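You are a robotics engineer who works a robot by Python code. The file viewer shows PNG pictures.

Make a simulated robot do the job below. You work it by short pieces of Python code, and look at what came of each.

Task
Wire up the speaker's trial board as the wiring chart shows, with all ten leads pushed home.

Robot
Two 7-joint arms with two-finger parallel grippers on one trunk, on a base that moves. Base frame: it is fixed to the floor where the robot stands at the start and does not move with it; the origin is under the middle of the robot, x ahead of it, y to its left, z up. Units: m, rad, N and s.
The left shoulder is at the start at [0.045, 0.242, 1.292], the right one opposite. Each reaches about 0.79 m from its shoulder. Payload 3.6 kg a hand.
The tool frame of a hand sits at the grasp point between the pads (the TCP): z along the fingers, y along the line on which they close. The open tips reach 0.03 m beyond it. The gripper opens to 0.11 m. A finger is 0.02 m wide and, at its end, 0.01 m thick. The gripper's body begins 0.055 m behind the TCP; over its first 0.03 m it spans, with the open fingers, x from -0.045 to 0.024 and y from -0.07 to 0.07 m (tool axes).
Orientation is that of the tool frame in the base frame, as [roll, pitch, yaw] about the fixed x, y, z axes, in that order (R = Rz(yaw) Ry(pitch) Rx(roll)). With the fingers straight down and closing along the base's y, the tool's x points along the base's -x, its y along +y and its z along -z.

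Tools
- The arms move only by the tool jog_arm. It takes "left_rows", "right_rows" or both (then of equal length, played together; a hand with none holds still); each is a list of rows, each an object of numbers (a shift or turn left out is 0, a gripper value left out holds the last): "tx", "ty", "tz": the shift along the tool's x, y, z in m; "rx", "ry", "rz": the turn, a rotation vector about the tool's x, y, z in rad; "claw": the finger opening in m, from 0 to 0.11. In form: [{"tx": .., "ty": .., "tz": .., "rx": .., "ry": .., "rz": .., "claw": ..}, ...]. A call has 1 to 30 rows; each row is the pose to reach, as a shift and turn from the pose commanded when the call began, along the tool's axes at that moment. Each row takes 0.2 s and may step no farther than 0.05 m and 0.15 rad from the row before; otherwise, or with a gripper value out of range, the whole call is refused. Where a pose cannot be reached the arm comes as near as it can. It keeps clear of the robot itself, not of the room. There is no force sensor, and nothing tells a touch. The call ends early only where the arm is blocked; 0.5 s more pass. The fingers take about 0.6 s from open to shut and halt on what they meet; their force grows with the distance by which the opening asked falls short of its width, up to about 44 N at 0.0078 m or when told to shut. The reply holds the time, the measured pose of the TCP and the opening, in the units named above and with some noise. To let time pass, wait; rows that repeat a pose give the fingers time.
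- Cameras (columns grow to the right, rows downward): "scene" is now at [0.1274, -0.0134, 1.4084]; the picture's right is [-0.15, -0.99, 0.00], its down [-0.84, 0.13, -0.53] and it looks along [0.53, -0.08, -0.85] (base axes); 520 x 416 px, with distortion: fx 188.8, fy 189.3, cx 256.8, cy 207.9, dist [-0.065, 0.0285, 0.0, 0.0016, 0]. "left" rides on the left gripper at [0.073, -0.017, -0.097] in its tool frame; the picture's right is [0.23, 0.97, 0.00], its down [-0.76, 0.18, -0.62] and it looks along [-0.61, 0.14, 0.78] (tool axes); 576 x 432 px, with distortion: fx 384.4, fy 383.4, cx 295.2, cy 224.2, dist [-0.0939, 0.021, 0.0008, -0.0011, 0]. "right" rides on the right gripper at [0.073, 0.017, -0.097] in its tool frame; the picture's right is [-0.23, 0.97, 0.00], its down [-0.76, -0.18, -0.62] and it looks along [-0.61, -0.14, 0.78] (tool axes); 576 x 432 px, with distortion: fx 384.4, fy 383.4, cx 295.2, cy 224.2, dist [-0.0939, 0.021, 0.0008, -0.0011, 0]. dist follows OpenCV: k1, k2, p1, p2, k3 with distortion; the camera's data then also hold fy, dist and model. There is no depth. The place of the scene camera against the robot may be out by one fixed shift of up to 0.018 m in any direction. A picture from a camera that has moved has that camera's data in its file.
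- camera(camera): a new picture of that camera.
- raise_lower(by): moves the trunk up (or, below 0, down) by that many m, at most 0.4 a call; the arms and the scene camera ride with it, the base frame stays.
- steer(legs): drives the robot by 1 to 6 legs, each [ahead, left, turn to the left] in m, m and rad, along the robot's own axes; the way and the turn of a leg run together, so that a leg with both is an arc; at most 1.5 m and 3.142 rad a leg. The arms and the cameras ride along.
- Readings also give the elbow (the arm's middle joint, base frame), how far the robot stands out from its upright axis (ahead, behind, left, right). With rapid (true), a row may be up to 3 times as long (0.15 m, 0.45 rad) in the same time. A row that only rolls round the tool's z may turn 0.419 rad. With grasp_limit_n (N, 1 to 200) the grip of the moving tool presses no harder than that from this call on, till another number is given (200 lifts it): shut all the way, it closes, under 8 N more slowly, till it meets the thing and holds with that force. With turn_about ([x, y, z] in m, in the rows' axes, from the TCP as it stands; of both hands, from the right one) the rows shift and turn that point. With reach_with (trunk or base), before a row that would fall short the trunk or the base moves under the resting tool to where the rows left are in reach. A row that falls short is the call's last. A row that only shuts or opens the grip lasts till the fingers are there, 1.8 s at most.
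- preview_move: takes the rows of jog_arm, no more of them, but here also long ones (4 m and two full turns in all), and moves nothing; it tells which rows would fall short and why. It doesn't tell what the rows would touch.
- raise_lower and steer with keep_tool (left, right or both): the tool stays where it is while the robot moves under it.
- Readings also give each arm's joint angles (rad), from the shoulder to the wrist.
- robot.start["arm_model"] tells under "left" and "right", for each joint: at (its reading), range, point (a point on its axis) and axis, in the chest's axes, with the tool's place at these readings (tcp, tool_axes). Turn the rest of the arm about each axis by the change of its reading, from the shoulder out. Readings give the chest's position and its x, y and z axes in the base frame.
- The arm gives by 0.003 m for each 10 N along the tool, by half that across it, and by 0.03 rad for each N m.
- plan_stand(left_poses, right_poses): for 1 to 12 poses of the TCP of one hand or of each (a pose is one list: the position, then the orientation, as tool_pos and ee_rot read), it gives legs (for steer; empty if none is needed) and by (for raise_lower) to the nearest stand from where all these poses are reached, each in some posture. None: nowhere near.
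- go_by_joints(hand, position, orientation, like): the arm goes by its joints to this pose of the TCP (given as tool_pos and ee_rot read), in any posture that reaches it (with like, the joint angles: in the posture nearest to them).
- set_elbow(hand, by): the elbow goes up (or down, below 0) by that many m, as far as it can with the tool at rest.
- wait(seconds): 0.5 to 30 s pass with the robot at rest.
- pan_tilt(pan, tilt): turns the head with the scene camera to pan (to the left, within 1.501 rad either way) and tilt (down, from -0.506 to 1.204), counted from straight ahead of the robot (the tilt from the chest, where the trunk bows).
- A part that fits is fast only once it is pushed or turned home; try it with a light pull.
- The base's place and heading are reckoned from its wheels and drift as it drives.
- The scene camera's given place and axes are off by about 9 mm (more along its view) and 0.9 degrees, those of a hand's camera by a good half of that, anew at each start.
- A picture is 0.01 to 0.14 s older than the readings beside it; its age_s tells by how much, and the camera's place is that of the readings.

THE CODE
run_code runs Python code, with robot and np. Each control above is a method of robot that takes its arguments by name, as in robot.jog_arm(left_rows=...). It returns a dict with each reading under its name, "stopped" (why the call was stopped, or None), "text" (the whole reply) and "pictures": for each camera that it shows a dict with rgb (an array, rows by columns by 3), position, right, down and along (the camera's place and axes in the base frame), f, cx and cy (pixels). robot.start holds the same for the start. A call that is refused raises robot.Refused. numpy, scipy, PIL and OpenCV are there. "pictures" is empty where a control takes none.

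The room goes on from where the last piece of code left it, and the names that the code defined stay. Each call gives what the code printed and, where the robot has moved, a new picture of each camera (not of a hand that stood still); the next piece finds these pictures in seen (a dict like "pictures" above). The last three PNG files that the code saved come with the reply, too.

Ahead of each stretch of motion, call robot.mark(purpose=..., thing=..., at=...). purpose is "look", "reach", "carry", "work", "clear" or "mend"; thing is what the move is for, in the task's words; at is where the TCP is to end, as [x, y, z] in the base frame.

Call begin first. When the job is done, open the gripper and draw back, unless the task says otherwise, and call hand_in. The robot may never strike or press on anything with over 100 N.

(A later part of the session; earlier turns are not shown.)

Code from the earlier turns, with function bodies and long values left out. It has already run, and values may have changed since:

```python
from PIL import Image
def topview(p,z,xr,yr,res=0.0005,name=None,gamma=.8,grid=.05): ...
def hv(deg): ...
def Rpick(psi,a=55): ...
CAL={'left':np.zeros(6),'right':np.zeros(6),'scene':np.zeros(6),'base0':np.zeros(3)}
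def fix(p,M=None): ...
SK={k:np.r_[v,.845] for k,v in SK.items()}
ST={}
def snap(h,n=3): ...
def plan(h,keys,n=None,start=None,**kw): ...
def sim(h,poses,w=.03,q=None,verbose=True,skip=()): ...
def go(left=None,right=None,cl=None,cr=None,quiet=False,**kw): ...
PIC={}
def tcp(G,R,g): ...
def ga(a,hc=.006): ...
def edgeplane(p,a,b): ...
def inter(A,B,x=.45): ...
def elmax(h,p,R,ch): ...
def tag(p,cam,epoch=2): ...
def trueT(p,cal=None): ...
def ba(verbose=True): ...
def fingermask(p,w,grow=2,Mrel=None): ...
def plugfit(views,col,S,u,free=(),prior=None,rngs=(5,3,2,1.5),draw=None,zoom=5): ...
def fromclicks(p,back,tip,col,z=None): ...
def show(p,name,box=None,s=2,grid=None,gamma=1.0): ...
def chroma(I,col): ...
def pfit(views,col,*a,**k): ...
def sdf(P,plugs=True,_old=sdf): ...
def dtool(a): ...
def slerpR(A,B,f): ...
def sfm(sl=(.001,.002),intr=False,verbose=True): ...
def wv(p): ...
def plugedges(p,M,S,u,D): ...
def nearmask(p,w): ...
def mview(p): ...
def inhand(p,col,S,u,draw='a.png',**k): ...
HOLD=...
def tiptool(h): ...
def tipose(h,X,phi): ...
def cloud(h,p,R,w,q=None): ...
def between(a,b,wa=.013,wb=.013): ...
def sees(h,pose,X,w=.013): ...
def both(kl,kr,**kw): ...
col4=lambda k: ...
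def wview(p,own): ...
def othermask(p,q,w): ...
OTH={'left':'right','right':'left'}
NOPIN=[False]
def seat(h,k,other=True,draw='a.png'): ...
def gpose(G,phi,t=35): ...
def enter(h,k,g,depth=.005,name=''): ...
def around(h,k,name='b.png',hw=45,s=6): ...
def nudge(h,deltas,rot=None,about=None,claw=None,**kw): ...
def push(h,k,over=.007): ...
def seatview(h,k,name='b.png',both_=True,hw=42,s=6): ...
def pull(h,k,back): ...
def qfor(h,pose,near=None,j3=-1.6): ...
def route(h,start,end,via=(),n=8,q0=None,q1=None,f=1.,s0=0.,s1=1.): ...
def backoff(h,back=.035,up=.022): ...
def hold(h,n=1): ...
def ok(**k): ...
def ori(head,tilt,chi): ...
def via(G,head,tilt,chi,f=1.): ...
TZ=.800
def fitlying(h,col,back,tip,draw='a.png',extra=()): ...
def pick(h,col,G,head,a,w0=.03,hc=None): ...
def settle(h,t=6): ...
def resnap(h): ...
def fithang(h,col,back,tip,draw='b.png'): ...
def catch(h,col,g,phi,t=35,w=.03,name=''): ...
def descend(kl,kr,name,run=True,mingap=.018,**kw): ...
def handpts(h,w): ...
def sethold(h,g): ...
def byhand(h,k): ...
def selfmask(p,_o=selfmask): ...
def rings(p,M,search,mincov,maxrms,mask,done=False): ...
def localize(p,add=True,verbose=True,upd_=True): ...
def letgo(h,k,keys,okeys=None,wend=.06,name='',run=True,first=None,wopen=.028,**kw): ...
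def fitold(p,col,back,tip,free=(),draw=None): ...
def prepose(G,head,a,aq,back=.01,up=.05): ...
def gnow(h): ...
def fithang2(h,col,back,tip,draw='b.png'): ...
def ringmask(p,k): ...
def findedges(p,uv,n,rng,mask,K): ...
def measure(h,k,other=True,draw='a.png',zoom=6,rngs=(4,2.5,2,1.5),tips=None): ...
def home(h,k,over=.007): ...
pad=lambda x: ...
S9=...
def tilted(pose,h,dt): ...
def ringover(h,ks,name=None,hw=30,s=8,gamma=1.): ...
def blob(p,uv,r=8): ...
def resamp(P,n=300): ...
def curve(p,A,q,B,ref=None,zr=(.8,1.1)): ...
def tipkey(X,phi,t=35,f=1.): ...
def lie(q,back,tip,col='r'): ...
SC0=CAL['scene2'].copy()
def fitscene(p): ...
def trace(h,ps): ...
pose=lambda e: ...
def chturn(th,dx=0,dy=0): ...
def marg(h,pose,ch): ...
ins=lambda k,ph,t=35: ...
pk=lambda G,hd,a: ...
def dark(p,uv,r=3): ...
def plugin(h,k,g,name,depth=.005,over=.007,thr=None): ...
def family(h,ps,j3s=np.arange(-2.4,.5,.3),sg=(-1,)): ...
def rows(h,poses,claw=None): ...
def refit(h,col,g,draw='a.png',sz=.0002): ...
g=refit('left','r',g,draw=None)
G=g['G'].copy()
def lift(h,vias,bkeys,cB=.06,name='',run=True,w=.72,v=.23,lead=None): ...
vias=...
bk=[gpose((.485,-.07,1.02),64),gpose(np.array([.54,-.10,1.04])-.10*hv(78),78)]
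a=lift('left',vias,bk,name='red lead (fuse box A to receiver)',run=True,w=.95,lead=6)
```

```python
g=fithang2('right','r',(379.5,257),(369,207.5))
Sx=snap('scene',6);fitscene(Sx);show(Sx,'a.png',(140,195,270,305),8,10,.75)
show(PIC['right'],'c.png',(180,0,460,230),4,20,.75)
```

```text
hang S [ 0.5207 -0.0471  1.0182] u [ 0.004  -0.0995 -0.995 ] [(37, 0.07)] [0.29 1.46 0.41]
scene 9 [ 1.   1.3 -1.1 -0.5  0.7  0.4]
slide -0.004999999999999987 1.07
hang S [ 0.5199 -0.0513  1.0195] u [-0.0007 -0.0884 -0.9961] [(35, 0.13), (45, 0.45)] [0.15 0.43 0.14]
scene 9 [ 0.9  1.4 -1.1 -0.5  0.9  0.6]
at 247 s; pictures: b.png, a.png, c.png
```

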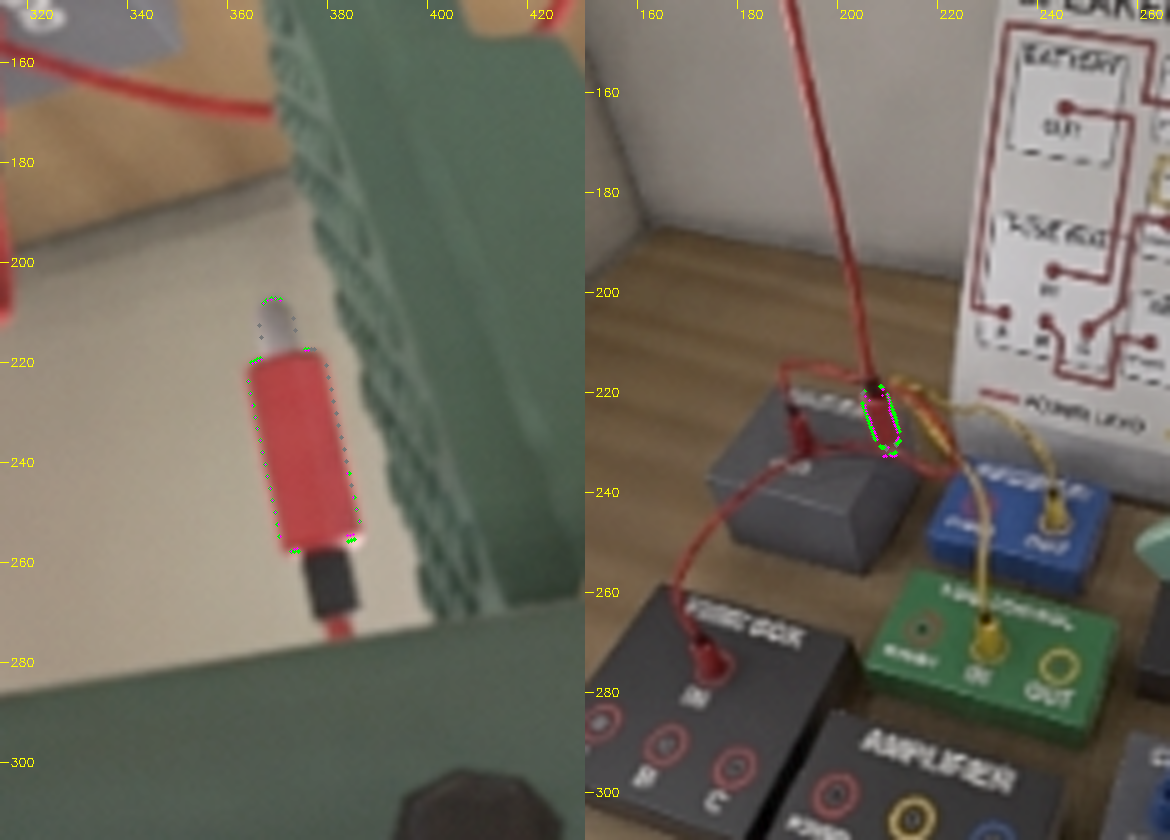

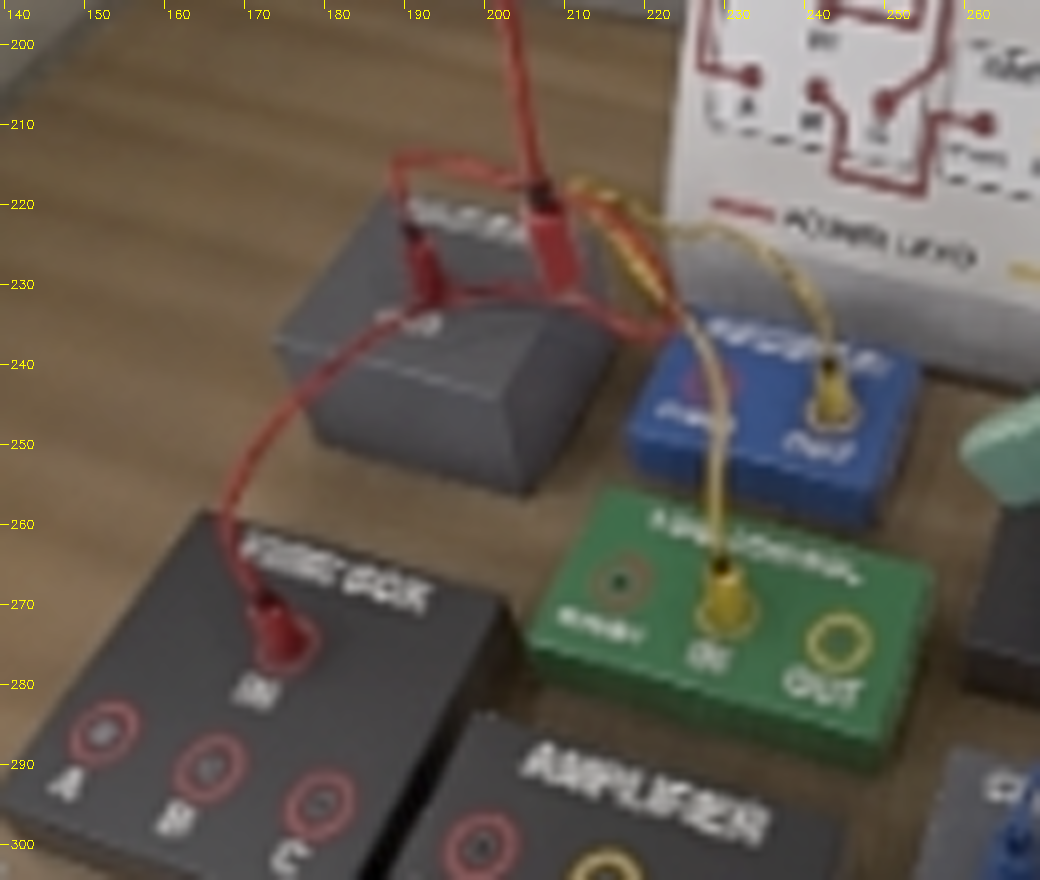

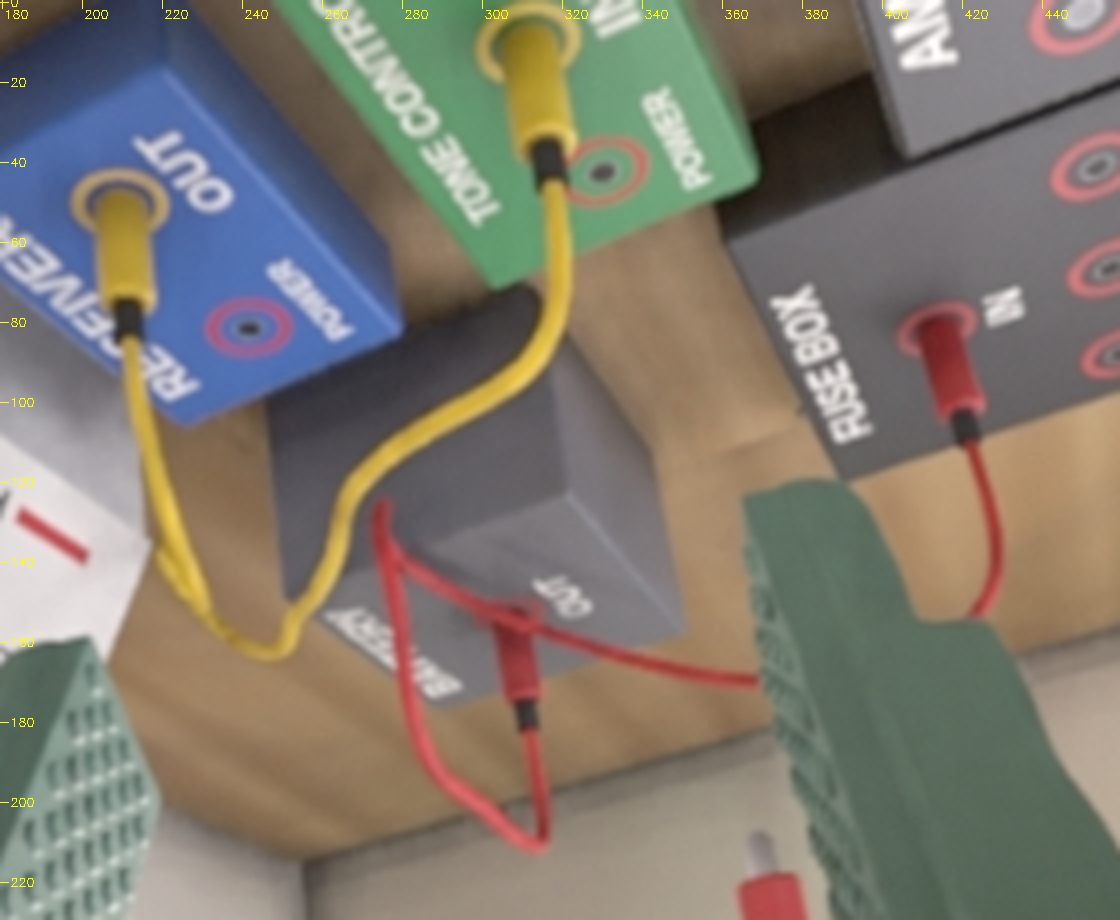

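```python
pr_=fix(PIC['right'],PIC['right']['M']);qs=fix(Sx)
print('e, from TI; mm from RP')
curve(pr_,[(319,70),(309,93),(290,104),(272,116),(264,132),(259,146),(250,162)],qs,[(229.5,265),(229,255),(229.5,246),(228,240),(225,234),(220,229),(216,223),(211,218),(213,217)],ref=SK['RP'])
print('e, from RO');curve(pr_,[(212,92),(217,120),(224,140),(230,151)],qs,[(243,239),(241,233),(236,226),(230,223),(224,224),(218,220),(213,217)],ref=SK['RP'])
print('a');curve(pr_,[(426,148),(365,170),(335,165),(300,152),(280,140),(275,126),(278,150),(282,180),(295,200),(313,211)],qs,[(172,269),(168,260),(170,252),(178,243),(188,234),(200,231),(210,232),(218,236),(223,235),(223,230),(218,223),(210,218),(200,216),(190,214),(190,220)],ref=SK['RP'])
gi=catch('right','r',g,76,name='free plug of the red lead')
```

```text
e, from TI; mm from RP
(319, 70) [([-90, -49, 61], 48)]
(309, 93) [([-79, -45, 75], 98)]
(290, 104) [([-59, -37, 73], 139)]
(272, 116) [([-36, -20, 66], 186)]
(264, 132) [([-18, -1, 66], 236)]
(259, 146) [([2, 28, 60], 293)]
(250, 162) [([35, 70, 50], 367)]
e, from RO
(212, 92) [([5, -48, 41], 21)]
(217, 120) [([8, -38, 63], 89)]
(224, 140) [([8, -29, 79], 140), ([39, 24, 42], 251), ([54, 48, 25], 296)]
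(230, 151) [([14, -10, 79], 199), ([19, -1, 74], 217), ([58, 68, 29], 350)]
a
(426, 148) [([-153, 90, 85], 39)]
(365, 170) [([-89, 85, 92], 118)]
(335, 165) [([-59, 84, 78], 146)]
(300, 152) [([-56, -20, 108], 247), ([-42, 23, 84], 212), ([-38, 36, 77], 203)]
(280, 140) [([-35, -6, 83], 249), ([-11, 54, 45], 204)]
(275, 126) [([-23, 17, 51], 234), ([32, 154, -41], 160)]
(278, 150) [([-32, -6, 92], 258)]
(282, 180) [([-26, 10, 113], 288), ([35, 161, 40], 386)]
(295, 200) [([-29, 26, 128], 313), ([0, 107, 95], 367)]
(313, 211) [([-53, 1, 153], 302), ([-44, 30, 142], 327), ([-42, 36, 140], 332), ([-38, 49, 135], 342)]
right n 11 err 0.0001 dq 0.07 margin 0.37 q [ 1.44  0.05 -1.19  1.7   1.63 -1.74  0.93] el [ 0.51 -0.43  1.12] {'finger': (0.1316, 'plugWO', 0), 'body': (0.1736, 'plugWO', 0), 'cam': (0.1795, 'plugWO', 2), 'wrist': (0.2109, 'plugWO', 0), 'arm': (0.1774, 'O', 7)}
right t 250.1 p [ 0.5165 -0.0592  1.0582] err mm [-0.3  1.7  1.6] rot mrad [1.8 1.3 2.4] w 0.0105 q [ 1.44  0.04 -1.19  1.7   1.63 -1.75  0.93] el [ 0.51 -0.43  1.12] rd [-1.9 -0.5 -0.7]
["right joints allow a turn about the tool's z of: [2.094, -3.84]"]
right loc [] [0. 0. 0. 0. 0. 0.] px []
expected [ 0.0134 -0.001   0.0373] [ 0.6025 -0.0097  0.7981]
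{'S': array([ 0.0134, -0.    ,  0.0359]), 'u': array([0.7262, 0.0043, 0.6875]), 'D': {}, 'sd': array([0.31, 0.15, 0.79]), 'res': [(36, 0.53)], 'tip': array([0.0201, 0.    , 0.0423]), 'ang': 46.6}
at 250 s; pictures: scene, right, a.png
```

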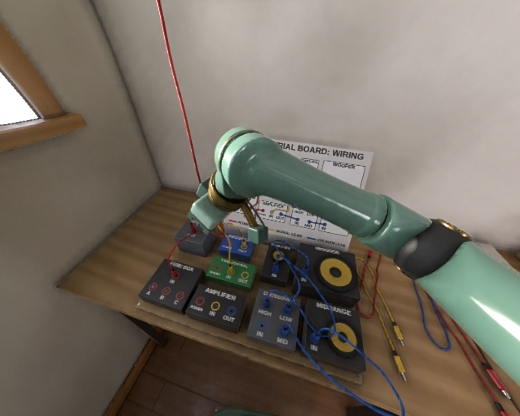

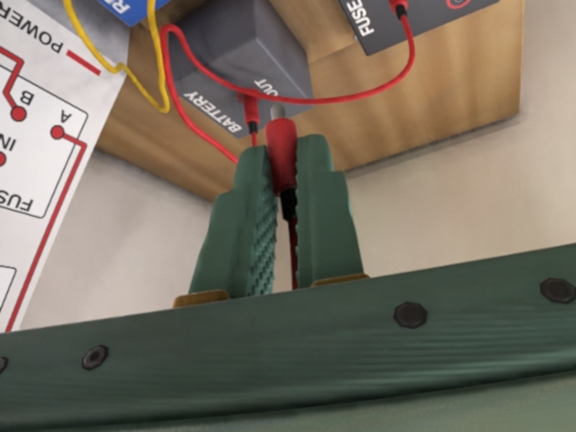

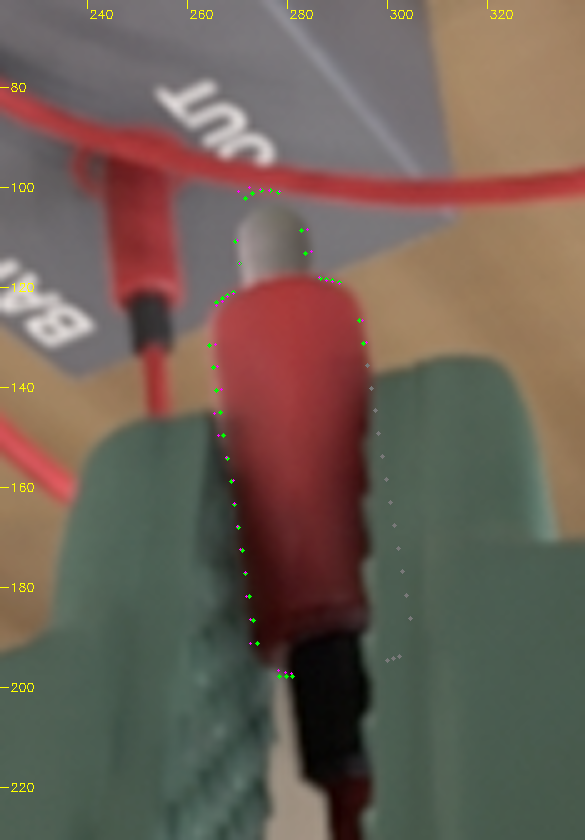

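```python
NOPIN[0]=True
try: gi=pfit([mview(PIC['right'])],'r',np.array([.012,0,.0372]),dtool(52),prior=lambda S,u:[S[1]/.0003,u[1]/.003,(u[0]-.6)/.03],draw='a.png')
finally: NOPIN[0]=False
print(gi,np.degrees(np.arctan2(gi['u'][0],gi['u'][2])))
HOLD['right'].update(S=np.array([.012,0,.0375]),u=dtool(52))
eA=tipose('left',SK['FA']+[0,0,.008],-68)
kl=[gpose((.475,.02,1.26),-32,40),gpose((.43,.088,1.05),-60,37),tipose('left',SK['FA']+[0,0,.04],-68)+(.7,),eA+(.4,)]
eB=tipose('right',(.505,-.02,.955),97);kr=[eB+(.3,)]
print(sees('right',eB,col4('FA')),sees('left',eA,col4('FA')))
descend(kl,kr,'red lead (fuse box A to receiver)',run=False)
```

```text
{'S': array([0.0118, 0.    , 0.0377]), 'u': array([0.5876, 0.0008, 0.8092]), 'D': {}, 'sd': array([0.21, 0.11, 0.5 ]), 'res': [(27, 0.12)], 'tip': array([0.0173, 0.    , 0.0453])} 35.98482710282213
[([393, 48], 'ok'), ([396, 61], 'ok'), ([408, 104], 'ok'), ([417, 141], 'ok')] [([332, 110], 'ok'), ([329, 134], 'hid'), ([317, 218], 'hid'), ([306, 294], 'hid')]
left n 21 err 0.0001 dq 0.27 margin 0.25 q [ 0.07  0.78  0.19  1.98  2.12 -2.02 -0.41] el [0.09 0.19 0.97] {'finger': (0.0256, 'F', 20), 'body': (0.0919, 'F', 20), 'cam': (0.1166, 'table', 20), 'wrist': (0.0965, 'sill', 14), 'arm': (0.0342, 'sill', 8)}
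right n 21 err 0.0002 dq 0.05 margin 0.41 q [ 1.23  0.01 -1.13  1.56  1.59 -1.54  0.31] el [ 0.49 -0.42  1.06] {'finger': (0.1026, 'plugTI', 19), 'body': (0.1447, 'plugTI', 20), 'cam': (0.1415, 'plugTW', 20), 'wrist': (0.1759, 'plugTI', 20), 'arm': (0.122, 'plugMI', 20)}
hands min gap (0.096, 9) max grip distance 0.394
at 250 s; pictures: scene, a.png
```

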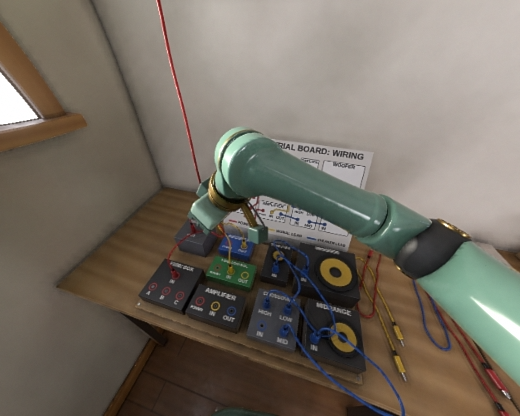

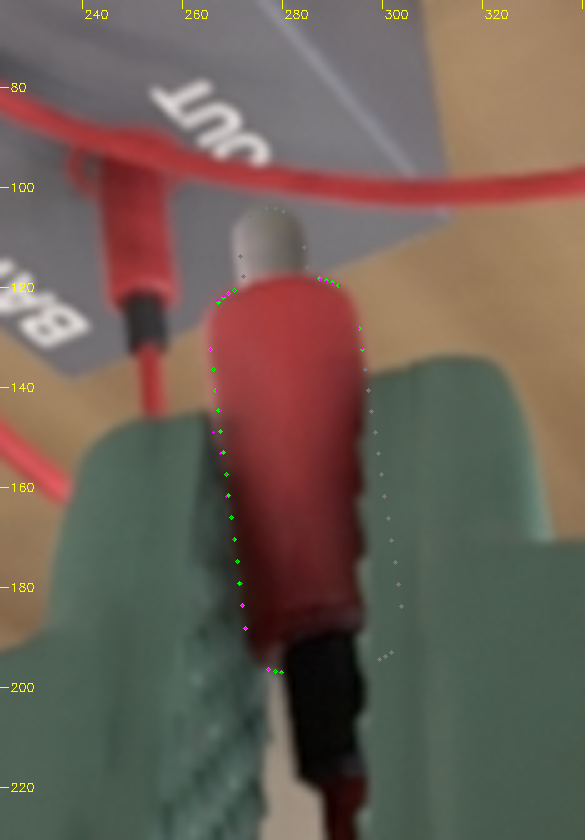

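```python
HOLD['right'].update(S=np.array([.0116,0,.038]),u=dtool(54))
eB=tipose('right',(.505,-.02,.955),97);kr=[eB+(.3,)]
kl=[gpose((.515,.01,1.25),-28,38),gpose((.47,.08,1.05),-55,33),tipose('left',SK['FA']+[0.004,0,.045],-68)+(.7,),eA+(.4,)]
descend(kl,kr,'red lead (fuse box A to receiver)',run=True)
g=measure('left','FA',zoom=8)
```

```text
left n 22 err 0.0002 dq 0.21 margin 0.25 q [ 0.06  0.83  0.16  1.98  2.11 -1.96 -0.44] el [0.08 0.2  0.98] {'finger': (0.0256, 'F', 21), 'body': (0.0919, 'F', 21), 'cam': (0.1166, 'table', 21), 'wrist': (0.1006, 'sill', 16), 'arm': (0.0476, 'sill', 9)}
right n 22 err 0.0001 dq 0.04 margin 0.39 q [ 1.26 -0.01 -1.14  1.54  1.61 -1.58  0.34] el [ 0.49 -0.42  1.06] {'finger': (0.1026, 'plugTI', 21), 'body': (0.1472, 'plugTI', 21), 'cam': (0.1462, 'plugTW', 21), 'wrist': (0.179, 'plugTI', 21), 'arm': (0.1254, 'plugMI', 21)}
hands min gap (0.075, 9) max grip distance 0.394
left t 254.8 p [0.4047 0.1184 0.8974] err mm [-1.4  0.9 -1.1] rot mrad [0.5 6.5 2.5] w 0.0104 q [ 0.08  0.74  0.21  1.99  2.13 -2.08 -0.38] el [0.09 0.18 0.97] rd [ 0.7 -1.2  0.3]
right t 254.8 p [ 0.5065 -0.0339  1.0001] err mm [-0.1 -1.1 -1.8] rot mrad [3.1 7.5 2.5] w 0.0105 q [ 1.25  0.   -1.14  1.56  1.62 -1.57  0.34] el [ 0.49 -0.42  1.06] rd [-2.5 -0.3  1.7]
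["left joints allow a turn about the tool's z of: [2.967, -3.84]", "right joints allow a turn about the tool's z of: [2.618, -3.316]"]
left loc ['FA', 'FB', 'FC', 'AP', 'AI'] [ 1.8 -0.4  1.2  1.1 -0.   0.1] px [0.07 0.11 0.11 0.14 0.25]
right loc ['FA', 'FB', 'FIN'] [-0.1 -0.7  0.8 -0.1  0.2 -0.9] px [0.09 0.09 0.28]
left FA tip off mm [ 0.46 -0.09  7.87] tilt deg [-1.2  1.6] in hand [ 3.6  0.1 40.9] 38.7 -0.1 res [(25, 0.22), (29, 0.13)] sd [0.1  0.15 0.07]
at 255 s; pictures: scene, right, left, a.png
```

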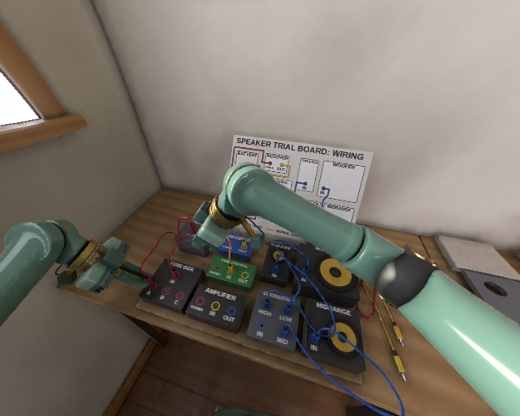

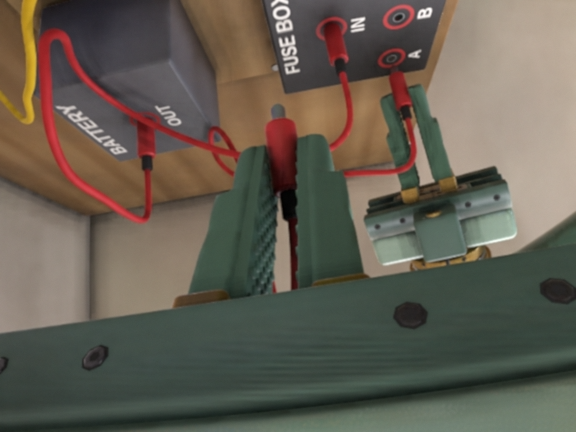

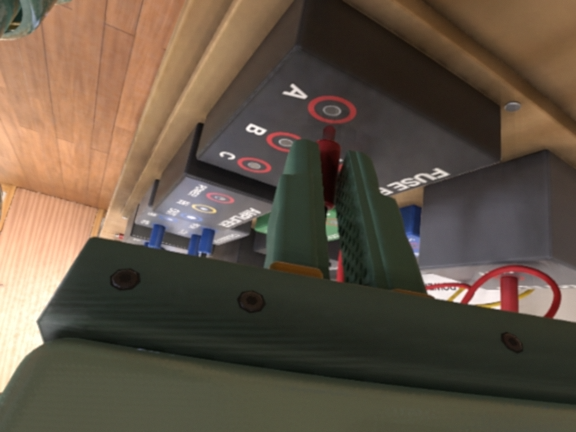

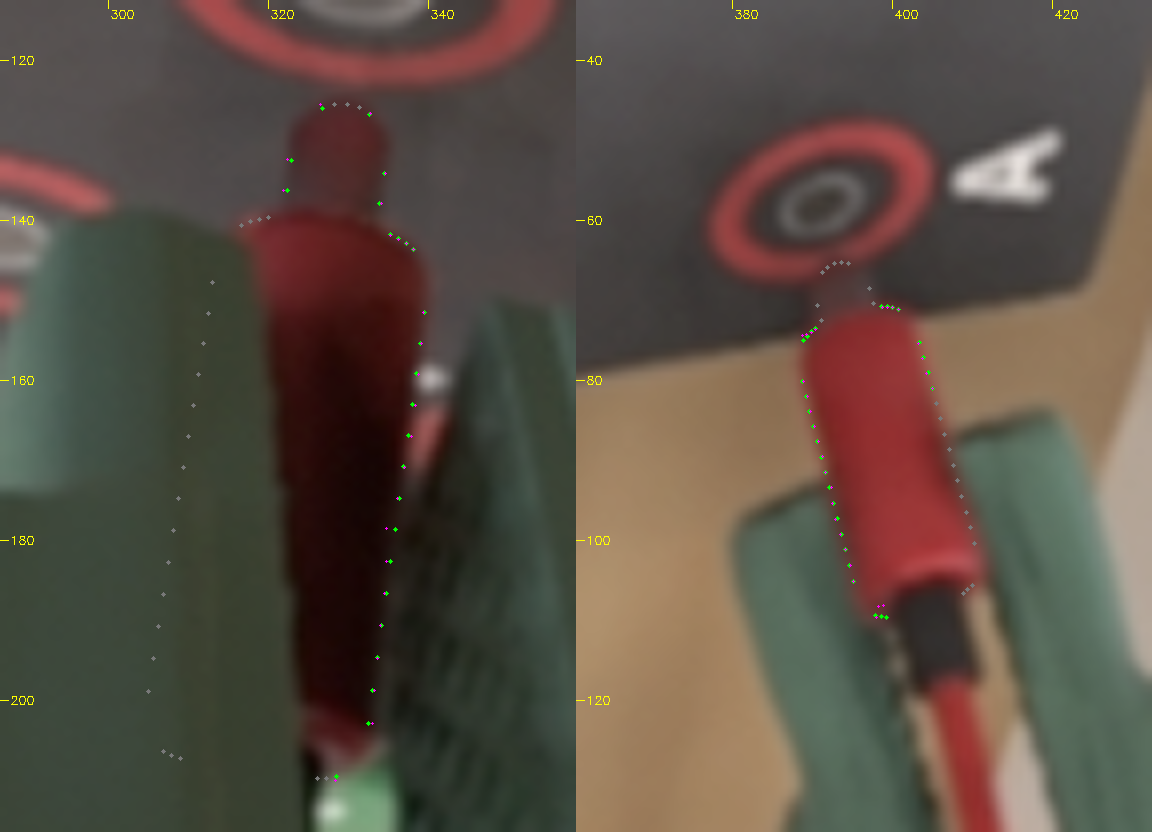

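```python
plugin('left','FA',g,'red plug into fuse box A',depth=.004,thr=.0018)
```

```text
["left joints allow a turn about the tool's z of: [2.967, -3.84]"]
left t 256.2 moved [ -1.05   0.67 -11.73] asked [ -1.34   1.34 -12.63] rot [-29.5 -19.4   0.2] w 0.0104 rings 3
tip by hand [ 0.29 -0.71 -3.09]
depth -3.1 slip 0.2
["left joints allow a turn about the tool's z of: [2.967, -3.84]"]
left t 257.0 moved [-0.33  0.03 -6.88] asked [  0.     0.   -13.21] rot [-10.4 -10.6   1.3] w 0.0104 rings 2
shoulder by hand [-0.24 -0.16  0.11]
["left joints allow a turn about the tool's z of: [2.967, -3.84]"]
left t 257.7 moved [ 0.4  -0.2   0.39] asked [0.   0.   8.41] rot [ 9.6 11.9 -1.4] w 0.0104 rings 2
shoulder by hand [-0.21 -0.14  0.15]
at 258 s; pictures: scene, left, b.png
```

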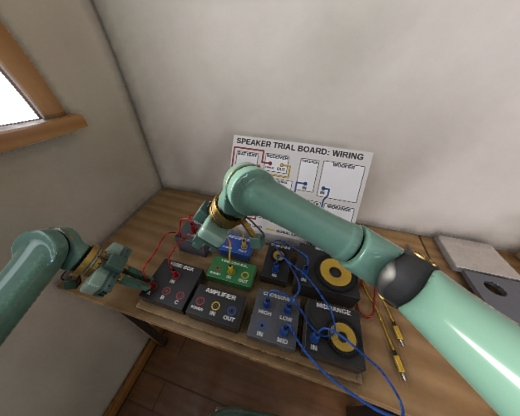

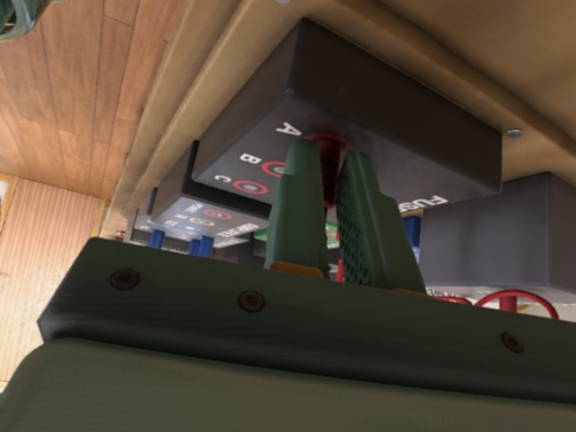

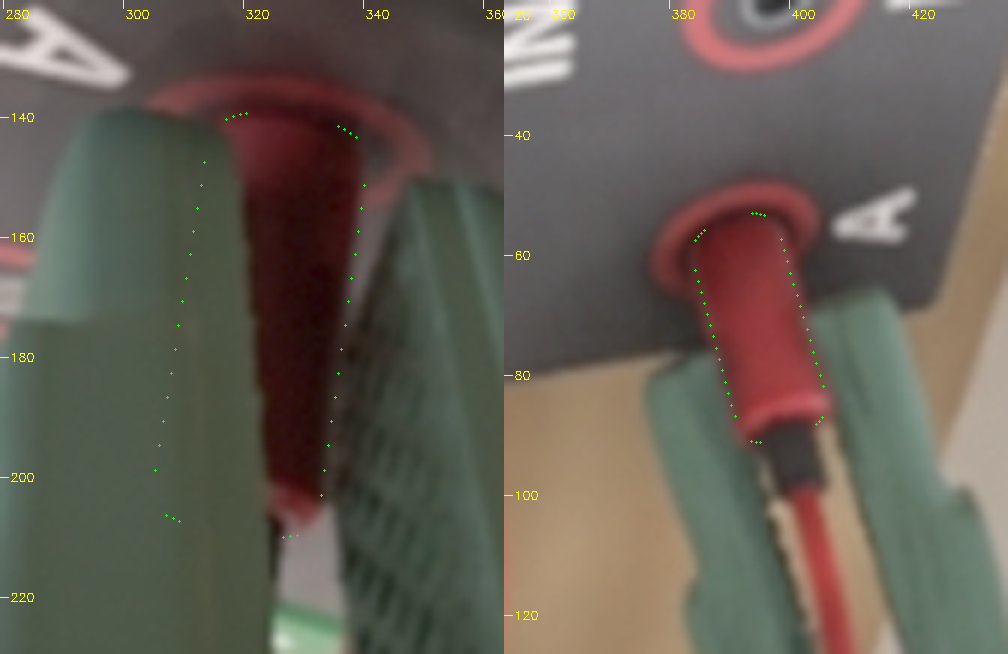

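```python
eB=tipose('right',SK['RP']+[0,0,.008],64)
ok_=[tipose('right',(.565,-.06,.965),82)+(1.6,),tipose('right',SK['RP']+[.001,-.004,.105],66)+(1.6,),tipose('right',SK['RP']+[0,0,.04],64),eB+(.5,)]
vw=gpose((.485,.04,1.01),-46)
keys=[backoff('left',.04,.03),gpose((.42,.12,.985),-60),vw+(.8,)]
print(sees('left',vw,col4('RP'),.06),sees('right',eB,col4('RP')))
letgo('left','FA',keys,ok_,name='red plug to receiver POWER',wopen=.026,run=False)
```

```text
[([355, 82], 'ok'), ([354, 93], 'ok'), ([350, 129], 'ok'), ([346, 160], 'ok')] [([275, 88], 'ok'), ([278, 114], 'hid'), ([291, 207], 'ok'), ([303, 291], 'hid')]
right n 17 err 0.0002 dq 0.08 margin 0.39 q [ 1.14 -0.01 -1.2   1.26  1.13 -1.28  0.58] el [ 0.47 -0.42  1.03] {'finger': (0.0195, 'plugRO', 16), 'body': (0.0445, 'plugTI', 16), 'cam': (0.0465, 'plugTW', 16), 'wrist': (0.0841, 'plugTI', 16), 'arm': (0.067, 'plugWO', 16)}
left n 15 err 0.0001 dq 0.12 margin 0.30 q [ 0.62  0.92 -0.21  2.21  2.   -1.9   0.41] el [0.18 0.23 1.03] {'finger': (0.0078, 'F', 0), 'body': (0.075, 'F', 0), 'cam': (0.0945, 'table', 0), 'wrist': (0.0707, 'sill', 6), 'arm': (0.0647, 'sill', 6)}
hands min gap (0.092, 13) max grip distance 0.259
at 258 s; pictures: scene
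```

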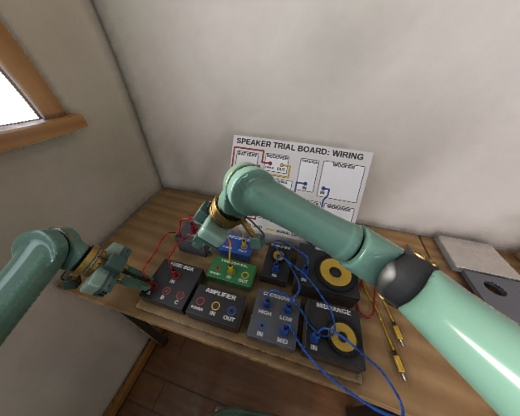

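```python
letgo('left','FA',keys,ok_,name='red plug to receiver POWER',wopen=.026,run=True)
g=measure('right','RP',zoom=8)
Image.fromarray(np.hstack([ringover('right',['RP']),ringover('left',['RP'])])).save('b.png')
```

```text
right n 17 err 0.0002 dq 0.08 margin 0.39 q [ 1.14 -0.01 -1.2   1.26  1.13 -1.28  0.58] el [ 0.47 -0.42  1.03] {'finger': (0.0195, 'plugRO', 16), 'body': (0.0445, 'plugTI', 16), 'cam': (0.0465, 'plugTW', 16), 'wrist': (0.0841, 'plugTI', 16), 'arm': (0.067, 'plugWO', 16)}
left n 15 err 0.0001 dq 0.12 margin 0.30 q [ 0.62  0.92 -0.21  2.21  2.   -1.9   0.41] el [0.18 0.23 1.03] {'finger': (0.0078, 'F', 0), 'body': (0.075, 'F', 0), 'cam': (0.0945, 'table', 0), 'wrist': (0.0707, 'sill', 6), 'arm': (0.0647, 'sill', 6)}
hands min gap (0.092, 13) max grip distance 0.259
left t 261.5 p [0.474  0.0499 1.0265] err mm [-2.3  0.9 -1.5] rot mrad [-3.4 -7.8 -6.6] w 0.0602 q [ 0.59  0.93 -0.19  2.22  2.   -1.89  0.4 ] el [0.18 0.23 1.03] rd [-0.9 -2.1  1. ]
right t 261.5 p [ 0.6169 -0.0449  0.8992] err mm [ 1.  -0.2  1.9] rot mrad [-7.5 -4.2 -1.4] w 0.0105 q [ 1.15 -0.01 -1.2   1.27  1.13 -1.3   0.6 ] el [ 0.47 -0.42  1.03] rd [-2.6  0.3 -0.9]
["left joints allow a turn about the tool's z of: [3.84, -2.793]", "right joints allow a turn about the tool's z of: [2.618, -3.84]"]
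left loc ['BO', 'TP', 'TI', 'TO', 'RP', 'RO', 'CI', 'CM', 'CH', 'TW', 'WO', 'MI'] [ 1.1 -0.9  1.6  0.6  0.3 -0.7] px [0.75 0.04 0.15 0.09 0.13 0.04 0.4  0.39 0.34 0.19 0.45 1.02]
right loc ['RP'] [-0.4  0.2 -0.   0.   0.   0. ] px [0.]
right RP tip off mm [ 0.22 -1.05 10.01] tilt deg [-0.8 -1.3] in hand [12.1  0.2 37.4] 37.2 0.5 res [(35, 0.14), (0, None)] sd [0.27 0.35 0.27]
at 262 s; pictures: scene, right, left, a.png, b.png
```

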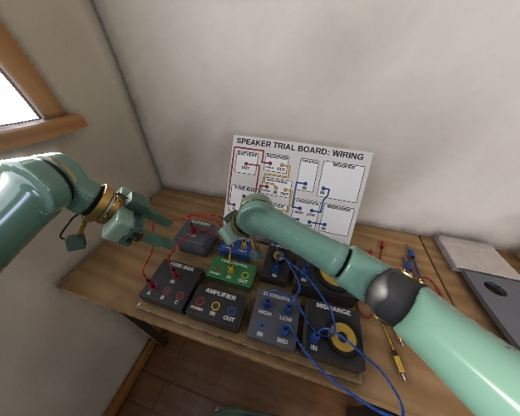

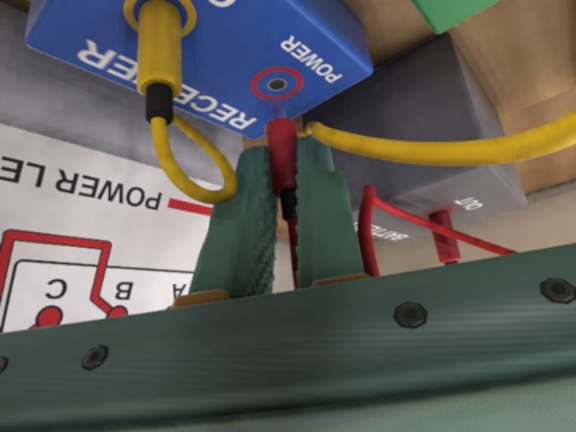

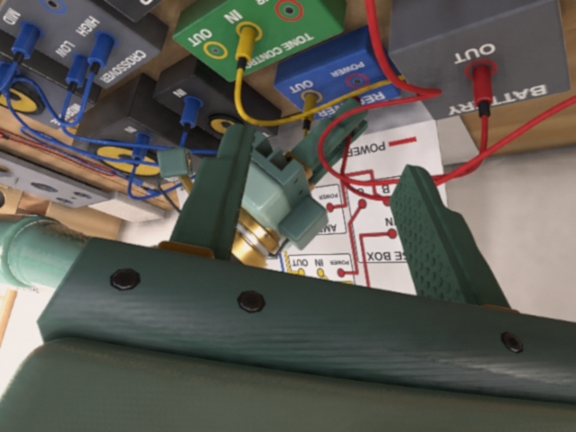

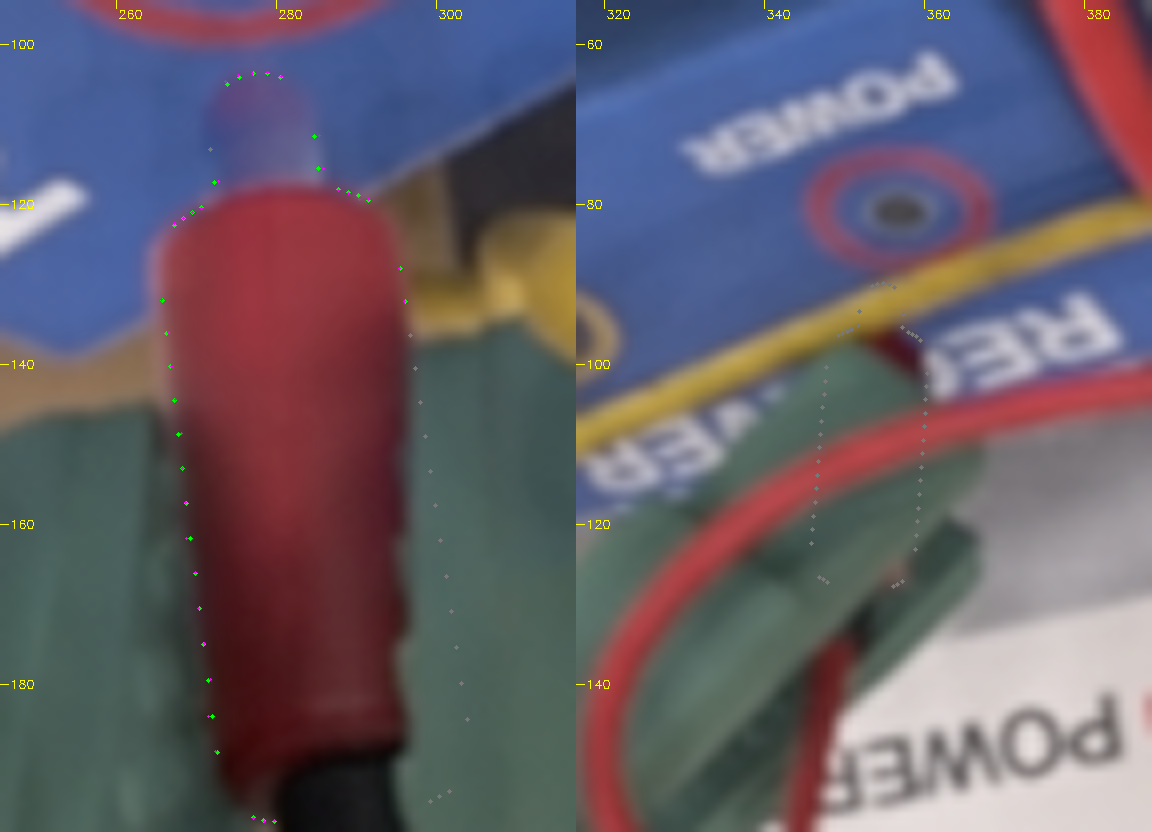

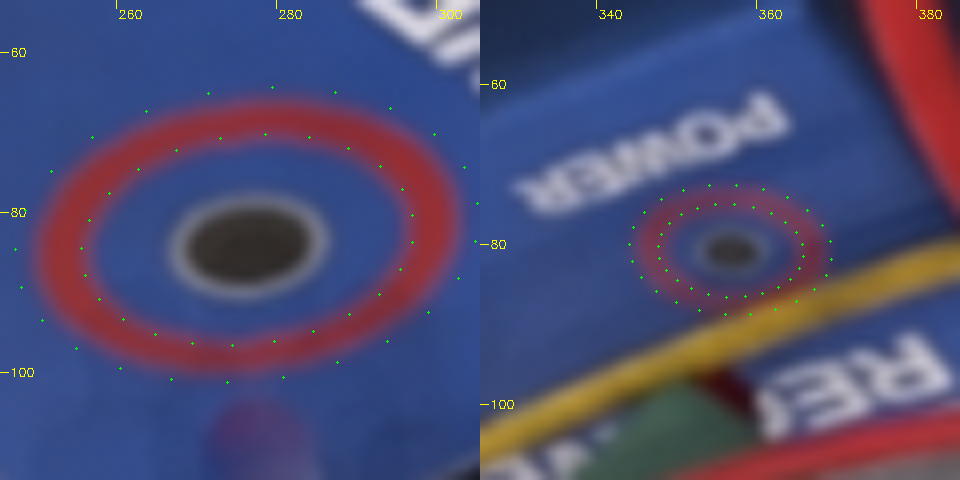

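```python
pr_=fix(PIC['right'],PIC['right']['M']);pl_=fix(PIC['left'],PIC['left']['M'])
show(PIC['right'],'a.png',(200,60,400,220),5,10,.7);show(PIC['left'],'b.png',(280,40,450,160),6,10,.7)
curve(pr_,[(500,150),(430,153),(370,148),(340,140),(318,131),(309,128),(300,133)],pl_,[(243,75),(240,105),(262,122),(300,114),(340,99),(380,83),(392,79)],ref=SK['RP'])
```

```text
(500, 150) [([-69, -42, 73], 111)]
(430, 153) [([-58, -36, 67], 146)]
(370, 148) [([-42, -25, 55], 197)]
(340, 140) [([-28, -12, 42], 249), ([-6, 35, 15], 394)]
(318, 131) [([-19, -7, 33], 276), ([3, 33, 7], 399)]
(309, 128) []
(300, 133) []
at 262 s; pictures: a.png, b.png
```

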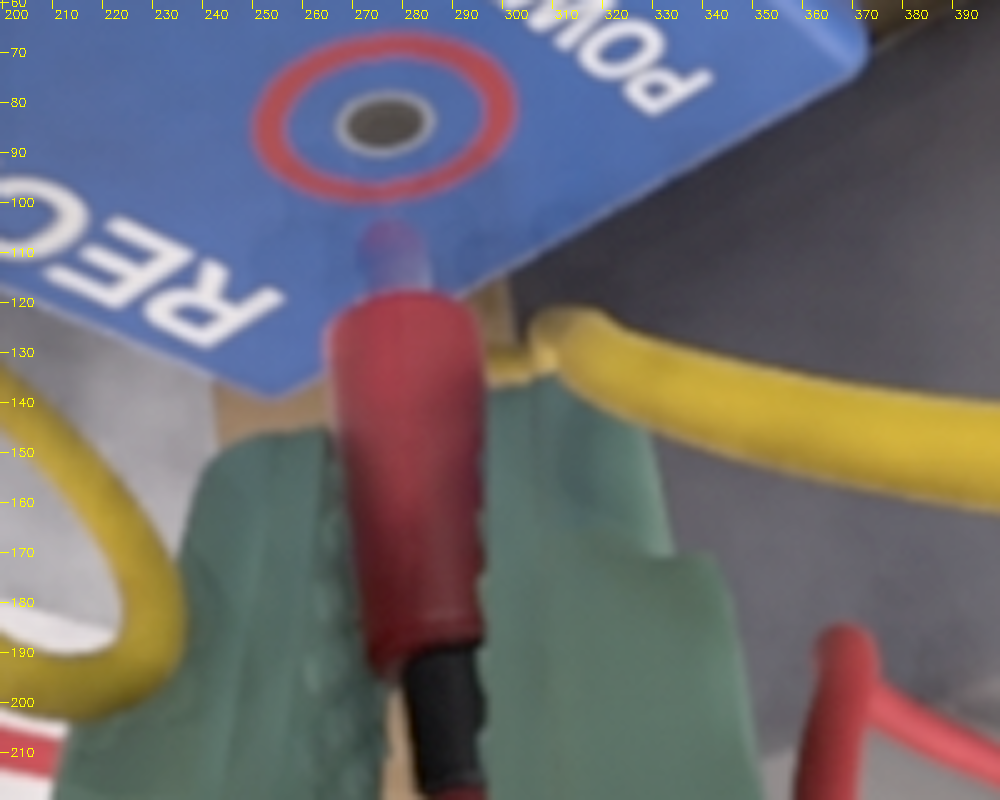

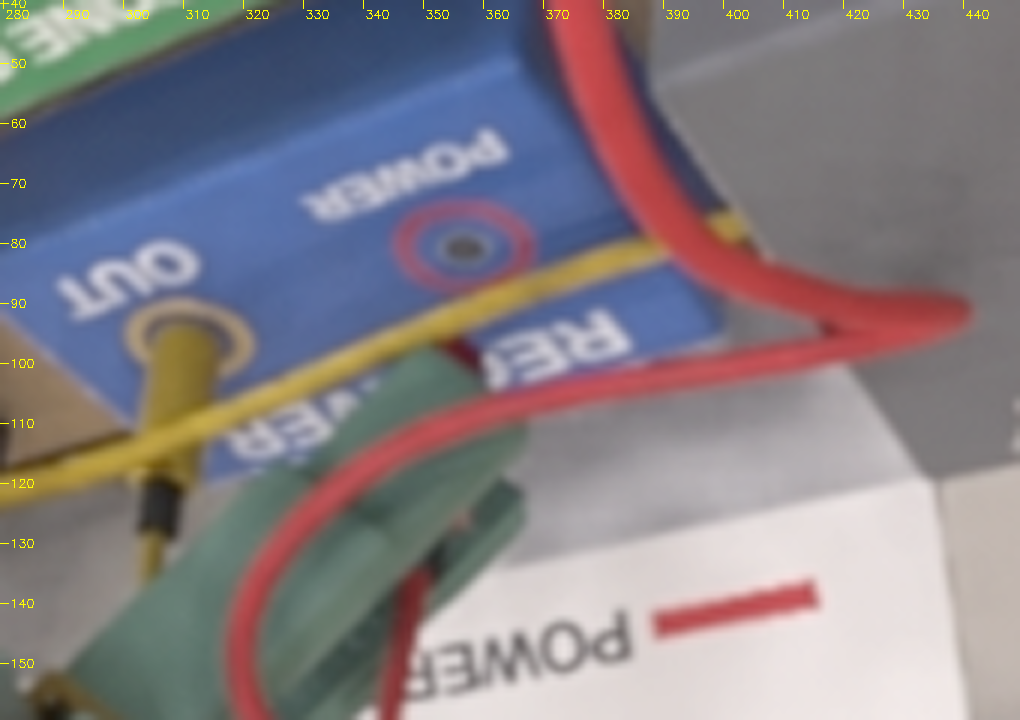

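```python
plugin('right','RP',g,'red plug into receiver POWER',depth=.004,thr=.0018)
```

```text
["right joints allow a turn about the tool's z of: [2.793, -3.84]"]
right t 262.9 moved [ -1.67  -0.75 -12.79] asked [ -0.84  -0.   -14.34] rot [ 25.9 -19.3   1.8] w 0.0104 rings 2
tip by hand [-0.49 -0.62 -2.38]
depth -2.9 slip -0.0
["right joints allow a turn about the tool's z of: [2.793, -3.84]"]
right t 263.8 moved [ 0.3   0.03 -6.83] asked [  0.     0.   -13.39] rot [10.1 -3.1  0.2] w 0.0105 rings 2
shoulder by hand [-0.05  0.03  0.07]
["right joints allow a turn about the tool's z of: [2.793, -3.84]"]
right t 264.3 moved [0.09 0.18 0.25] asked [0.   0.   8.37] rot [-7.4  5.8 -0.8] w 0.0105 rings 2
shoulder by hand [-0.08  0.05  0.11]
at 264 s; pictures: scene, right, b.png
```

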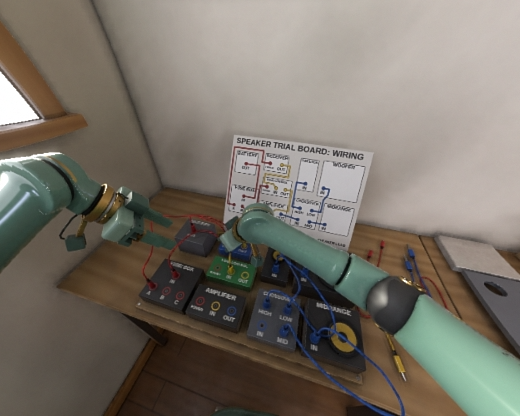

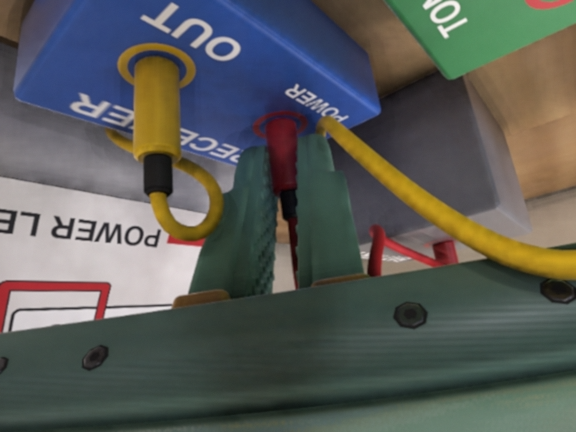

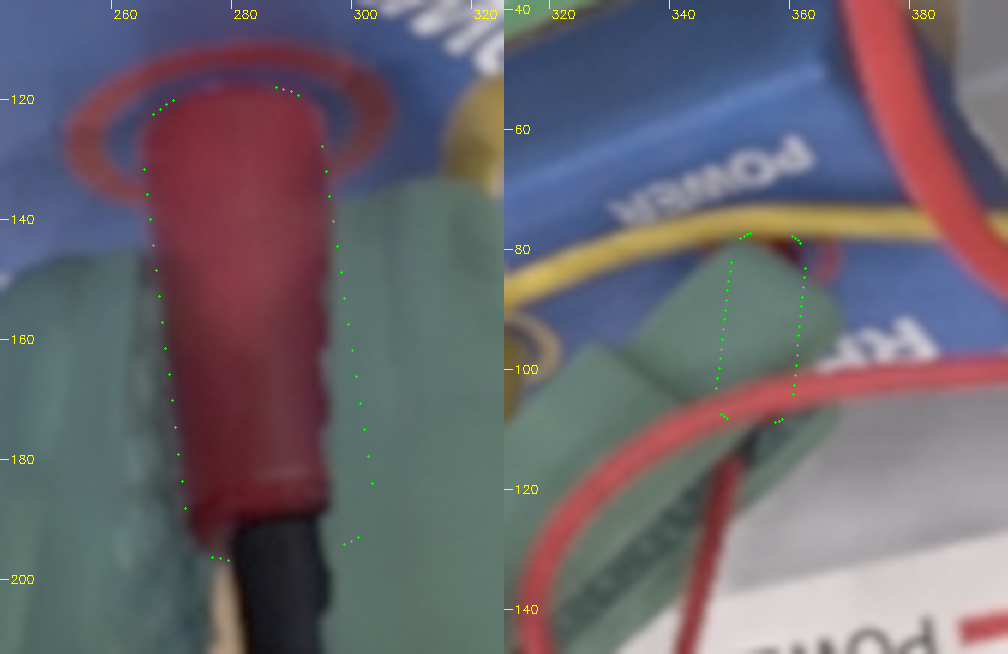

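```python
Sx=snap('scene',6);fitscene(Sx);show(Sx,'a.png',(340,230,520,416),6,10,.8)
qs=fix(Sx);topview(qs,TZ+.004,(.38,.86),(-.80,-.40),.0005,'b.png')
CAL['scene2']=SC0.copy();topview(fix(S9),TZ+.004,(.38,.86),(-.80,-.40),.0005,'c.png');fitscene(Sx)
```

```text
scene 8 [ 0.9  1.2 -1.3 -0.4  0.9  0.2]
scene 8 [ 0.9  1.2 -1.3 -0.4  0.9  0.2]
at 264 s; pictures: a.png, b.png, c.png
```

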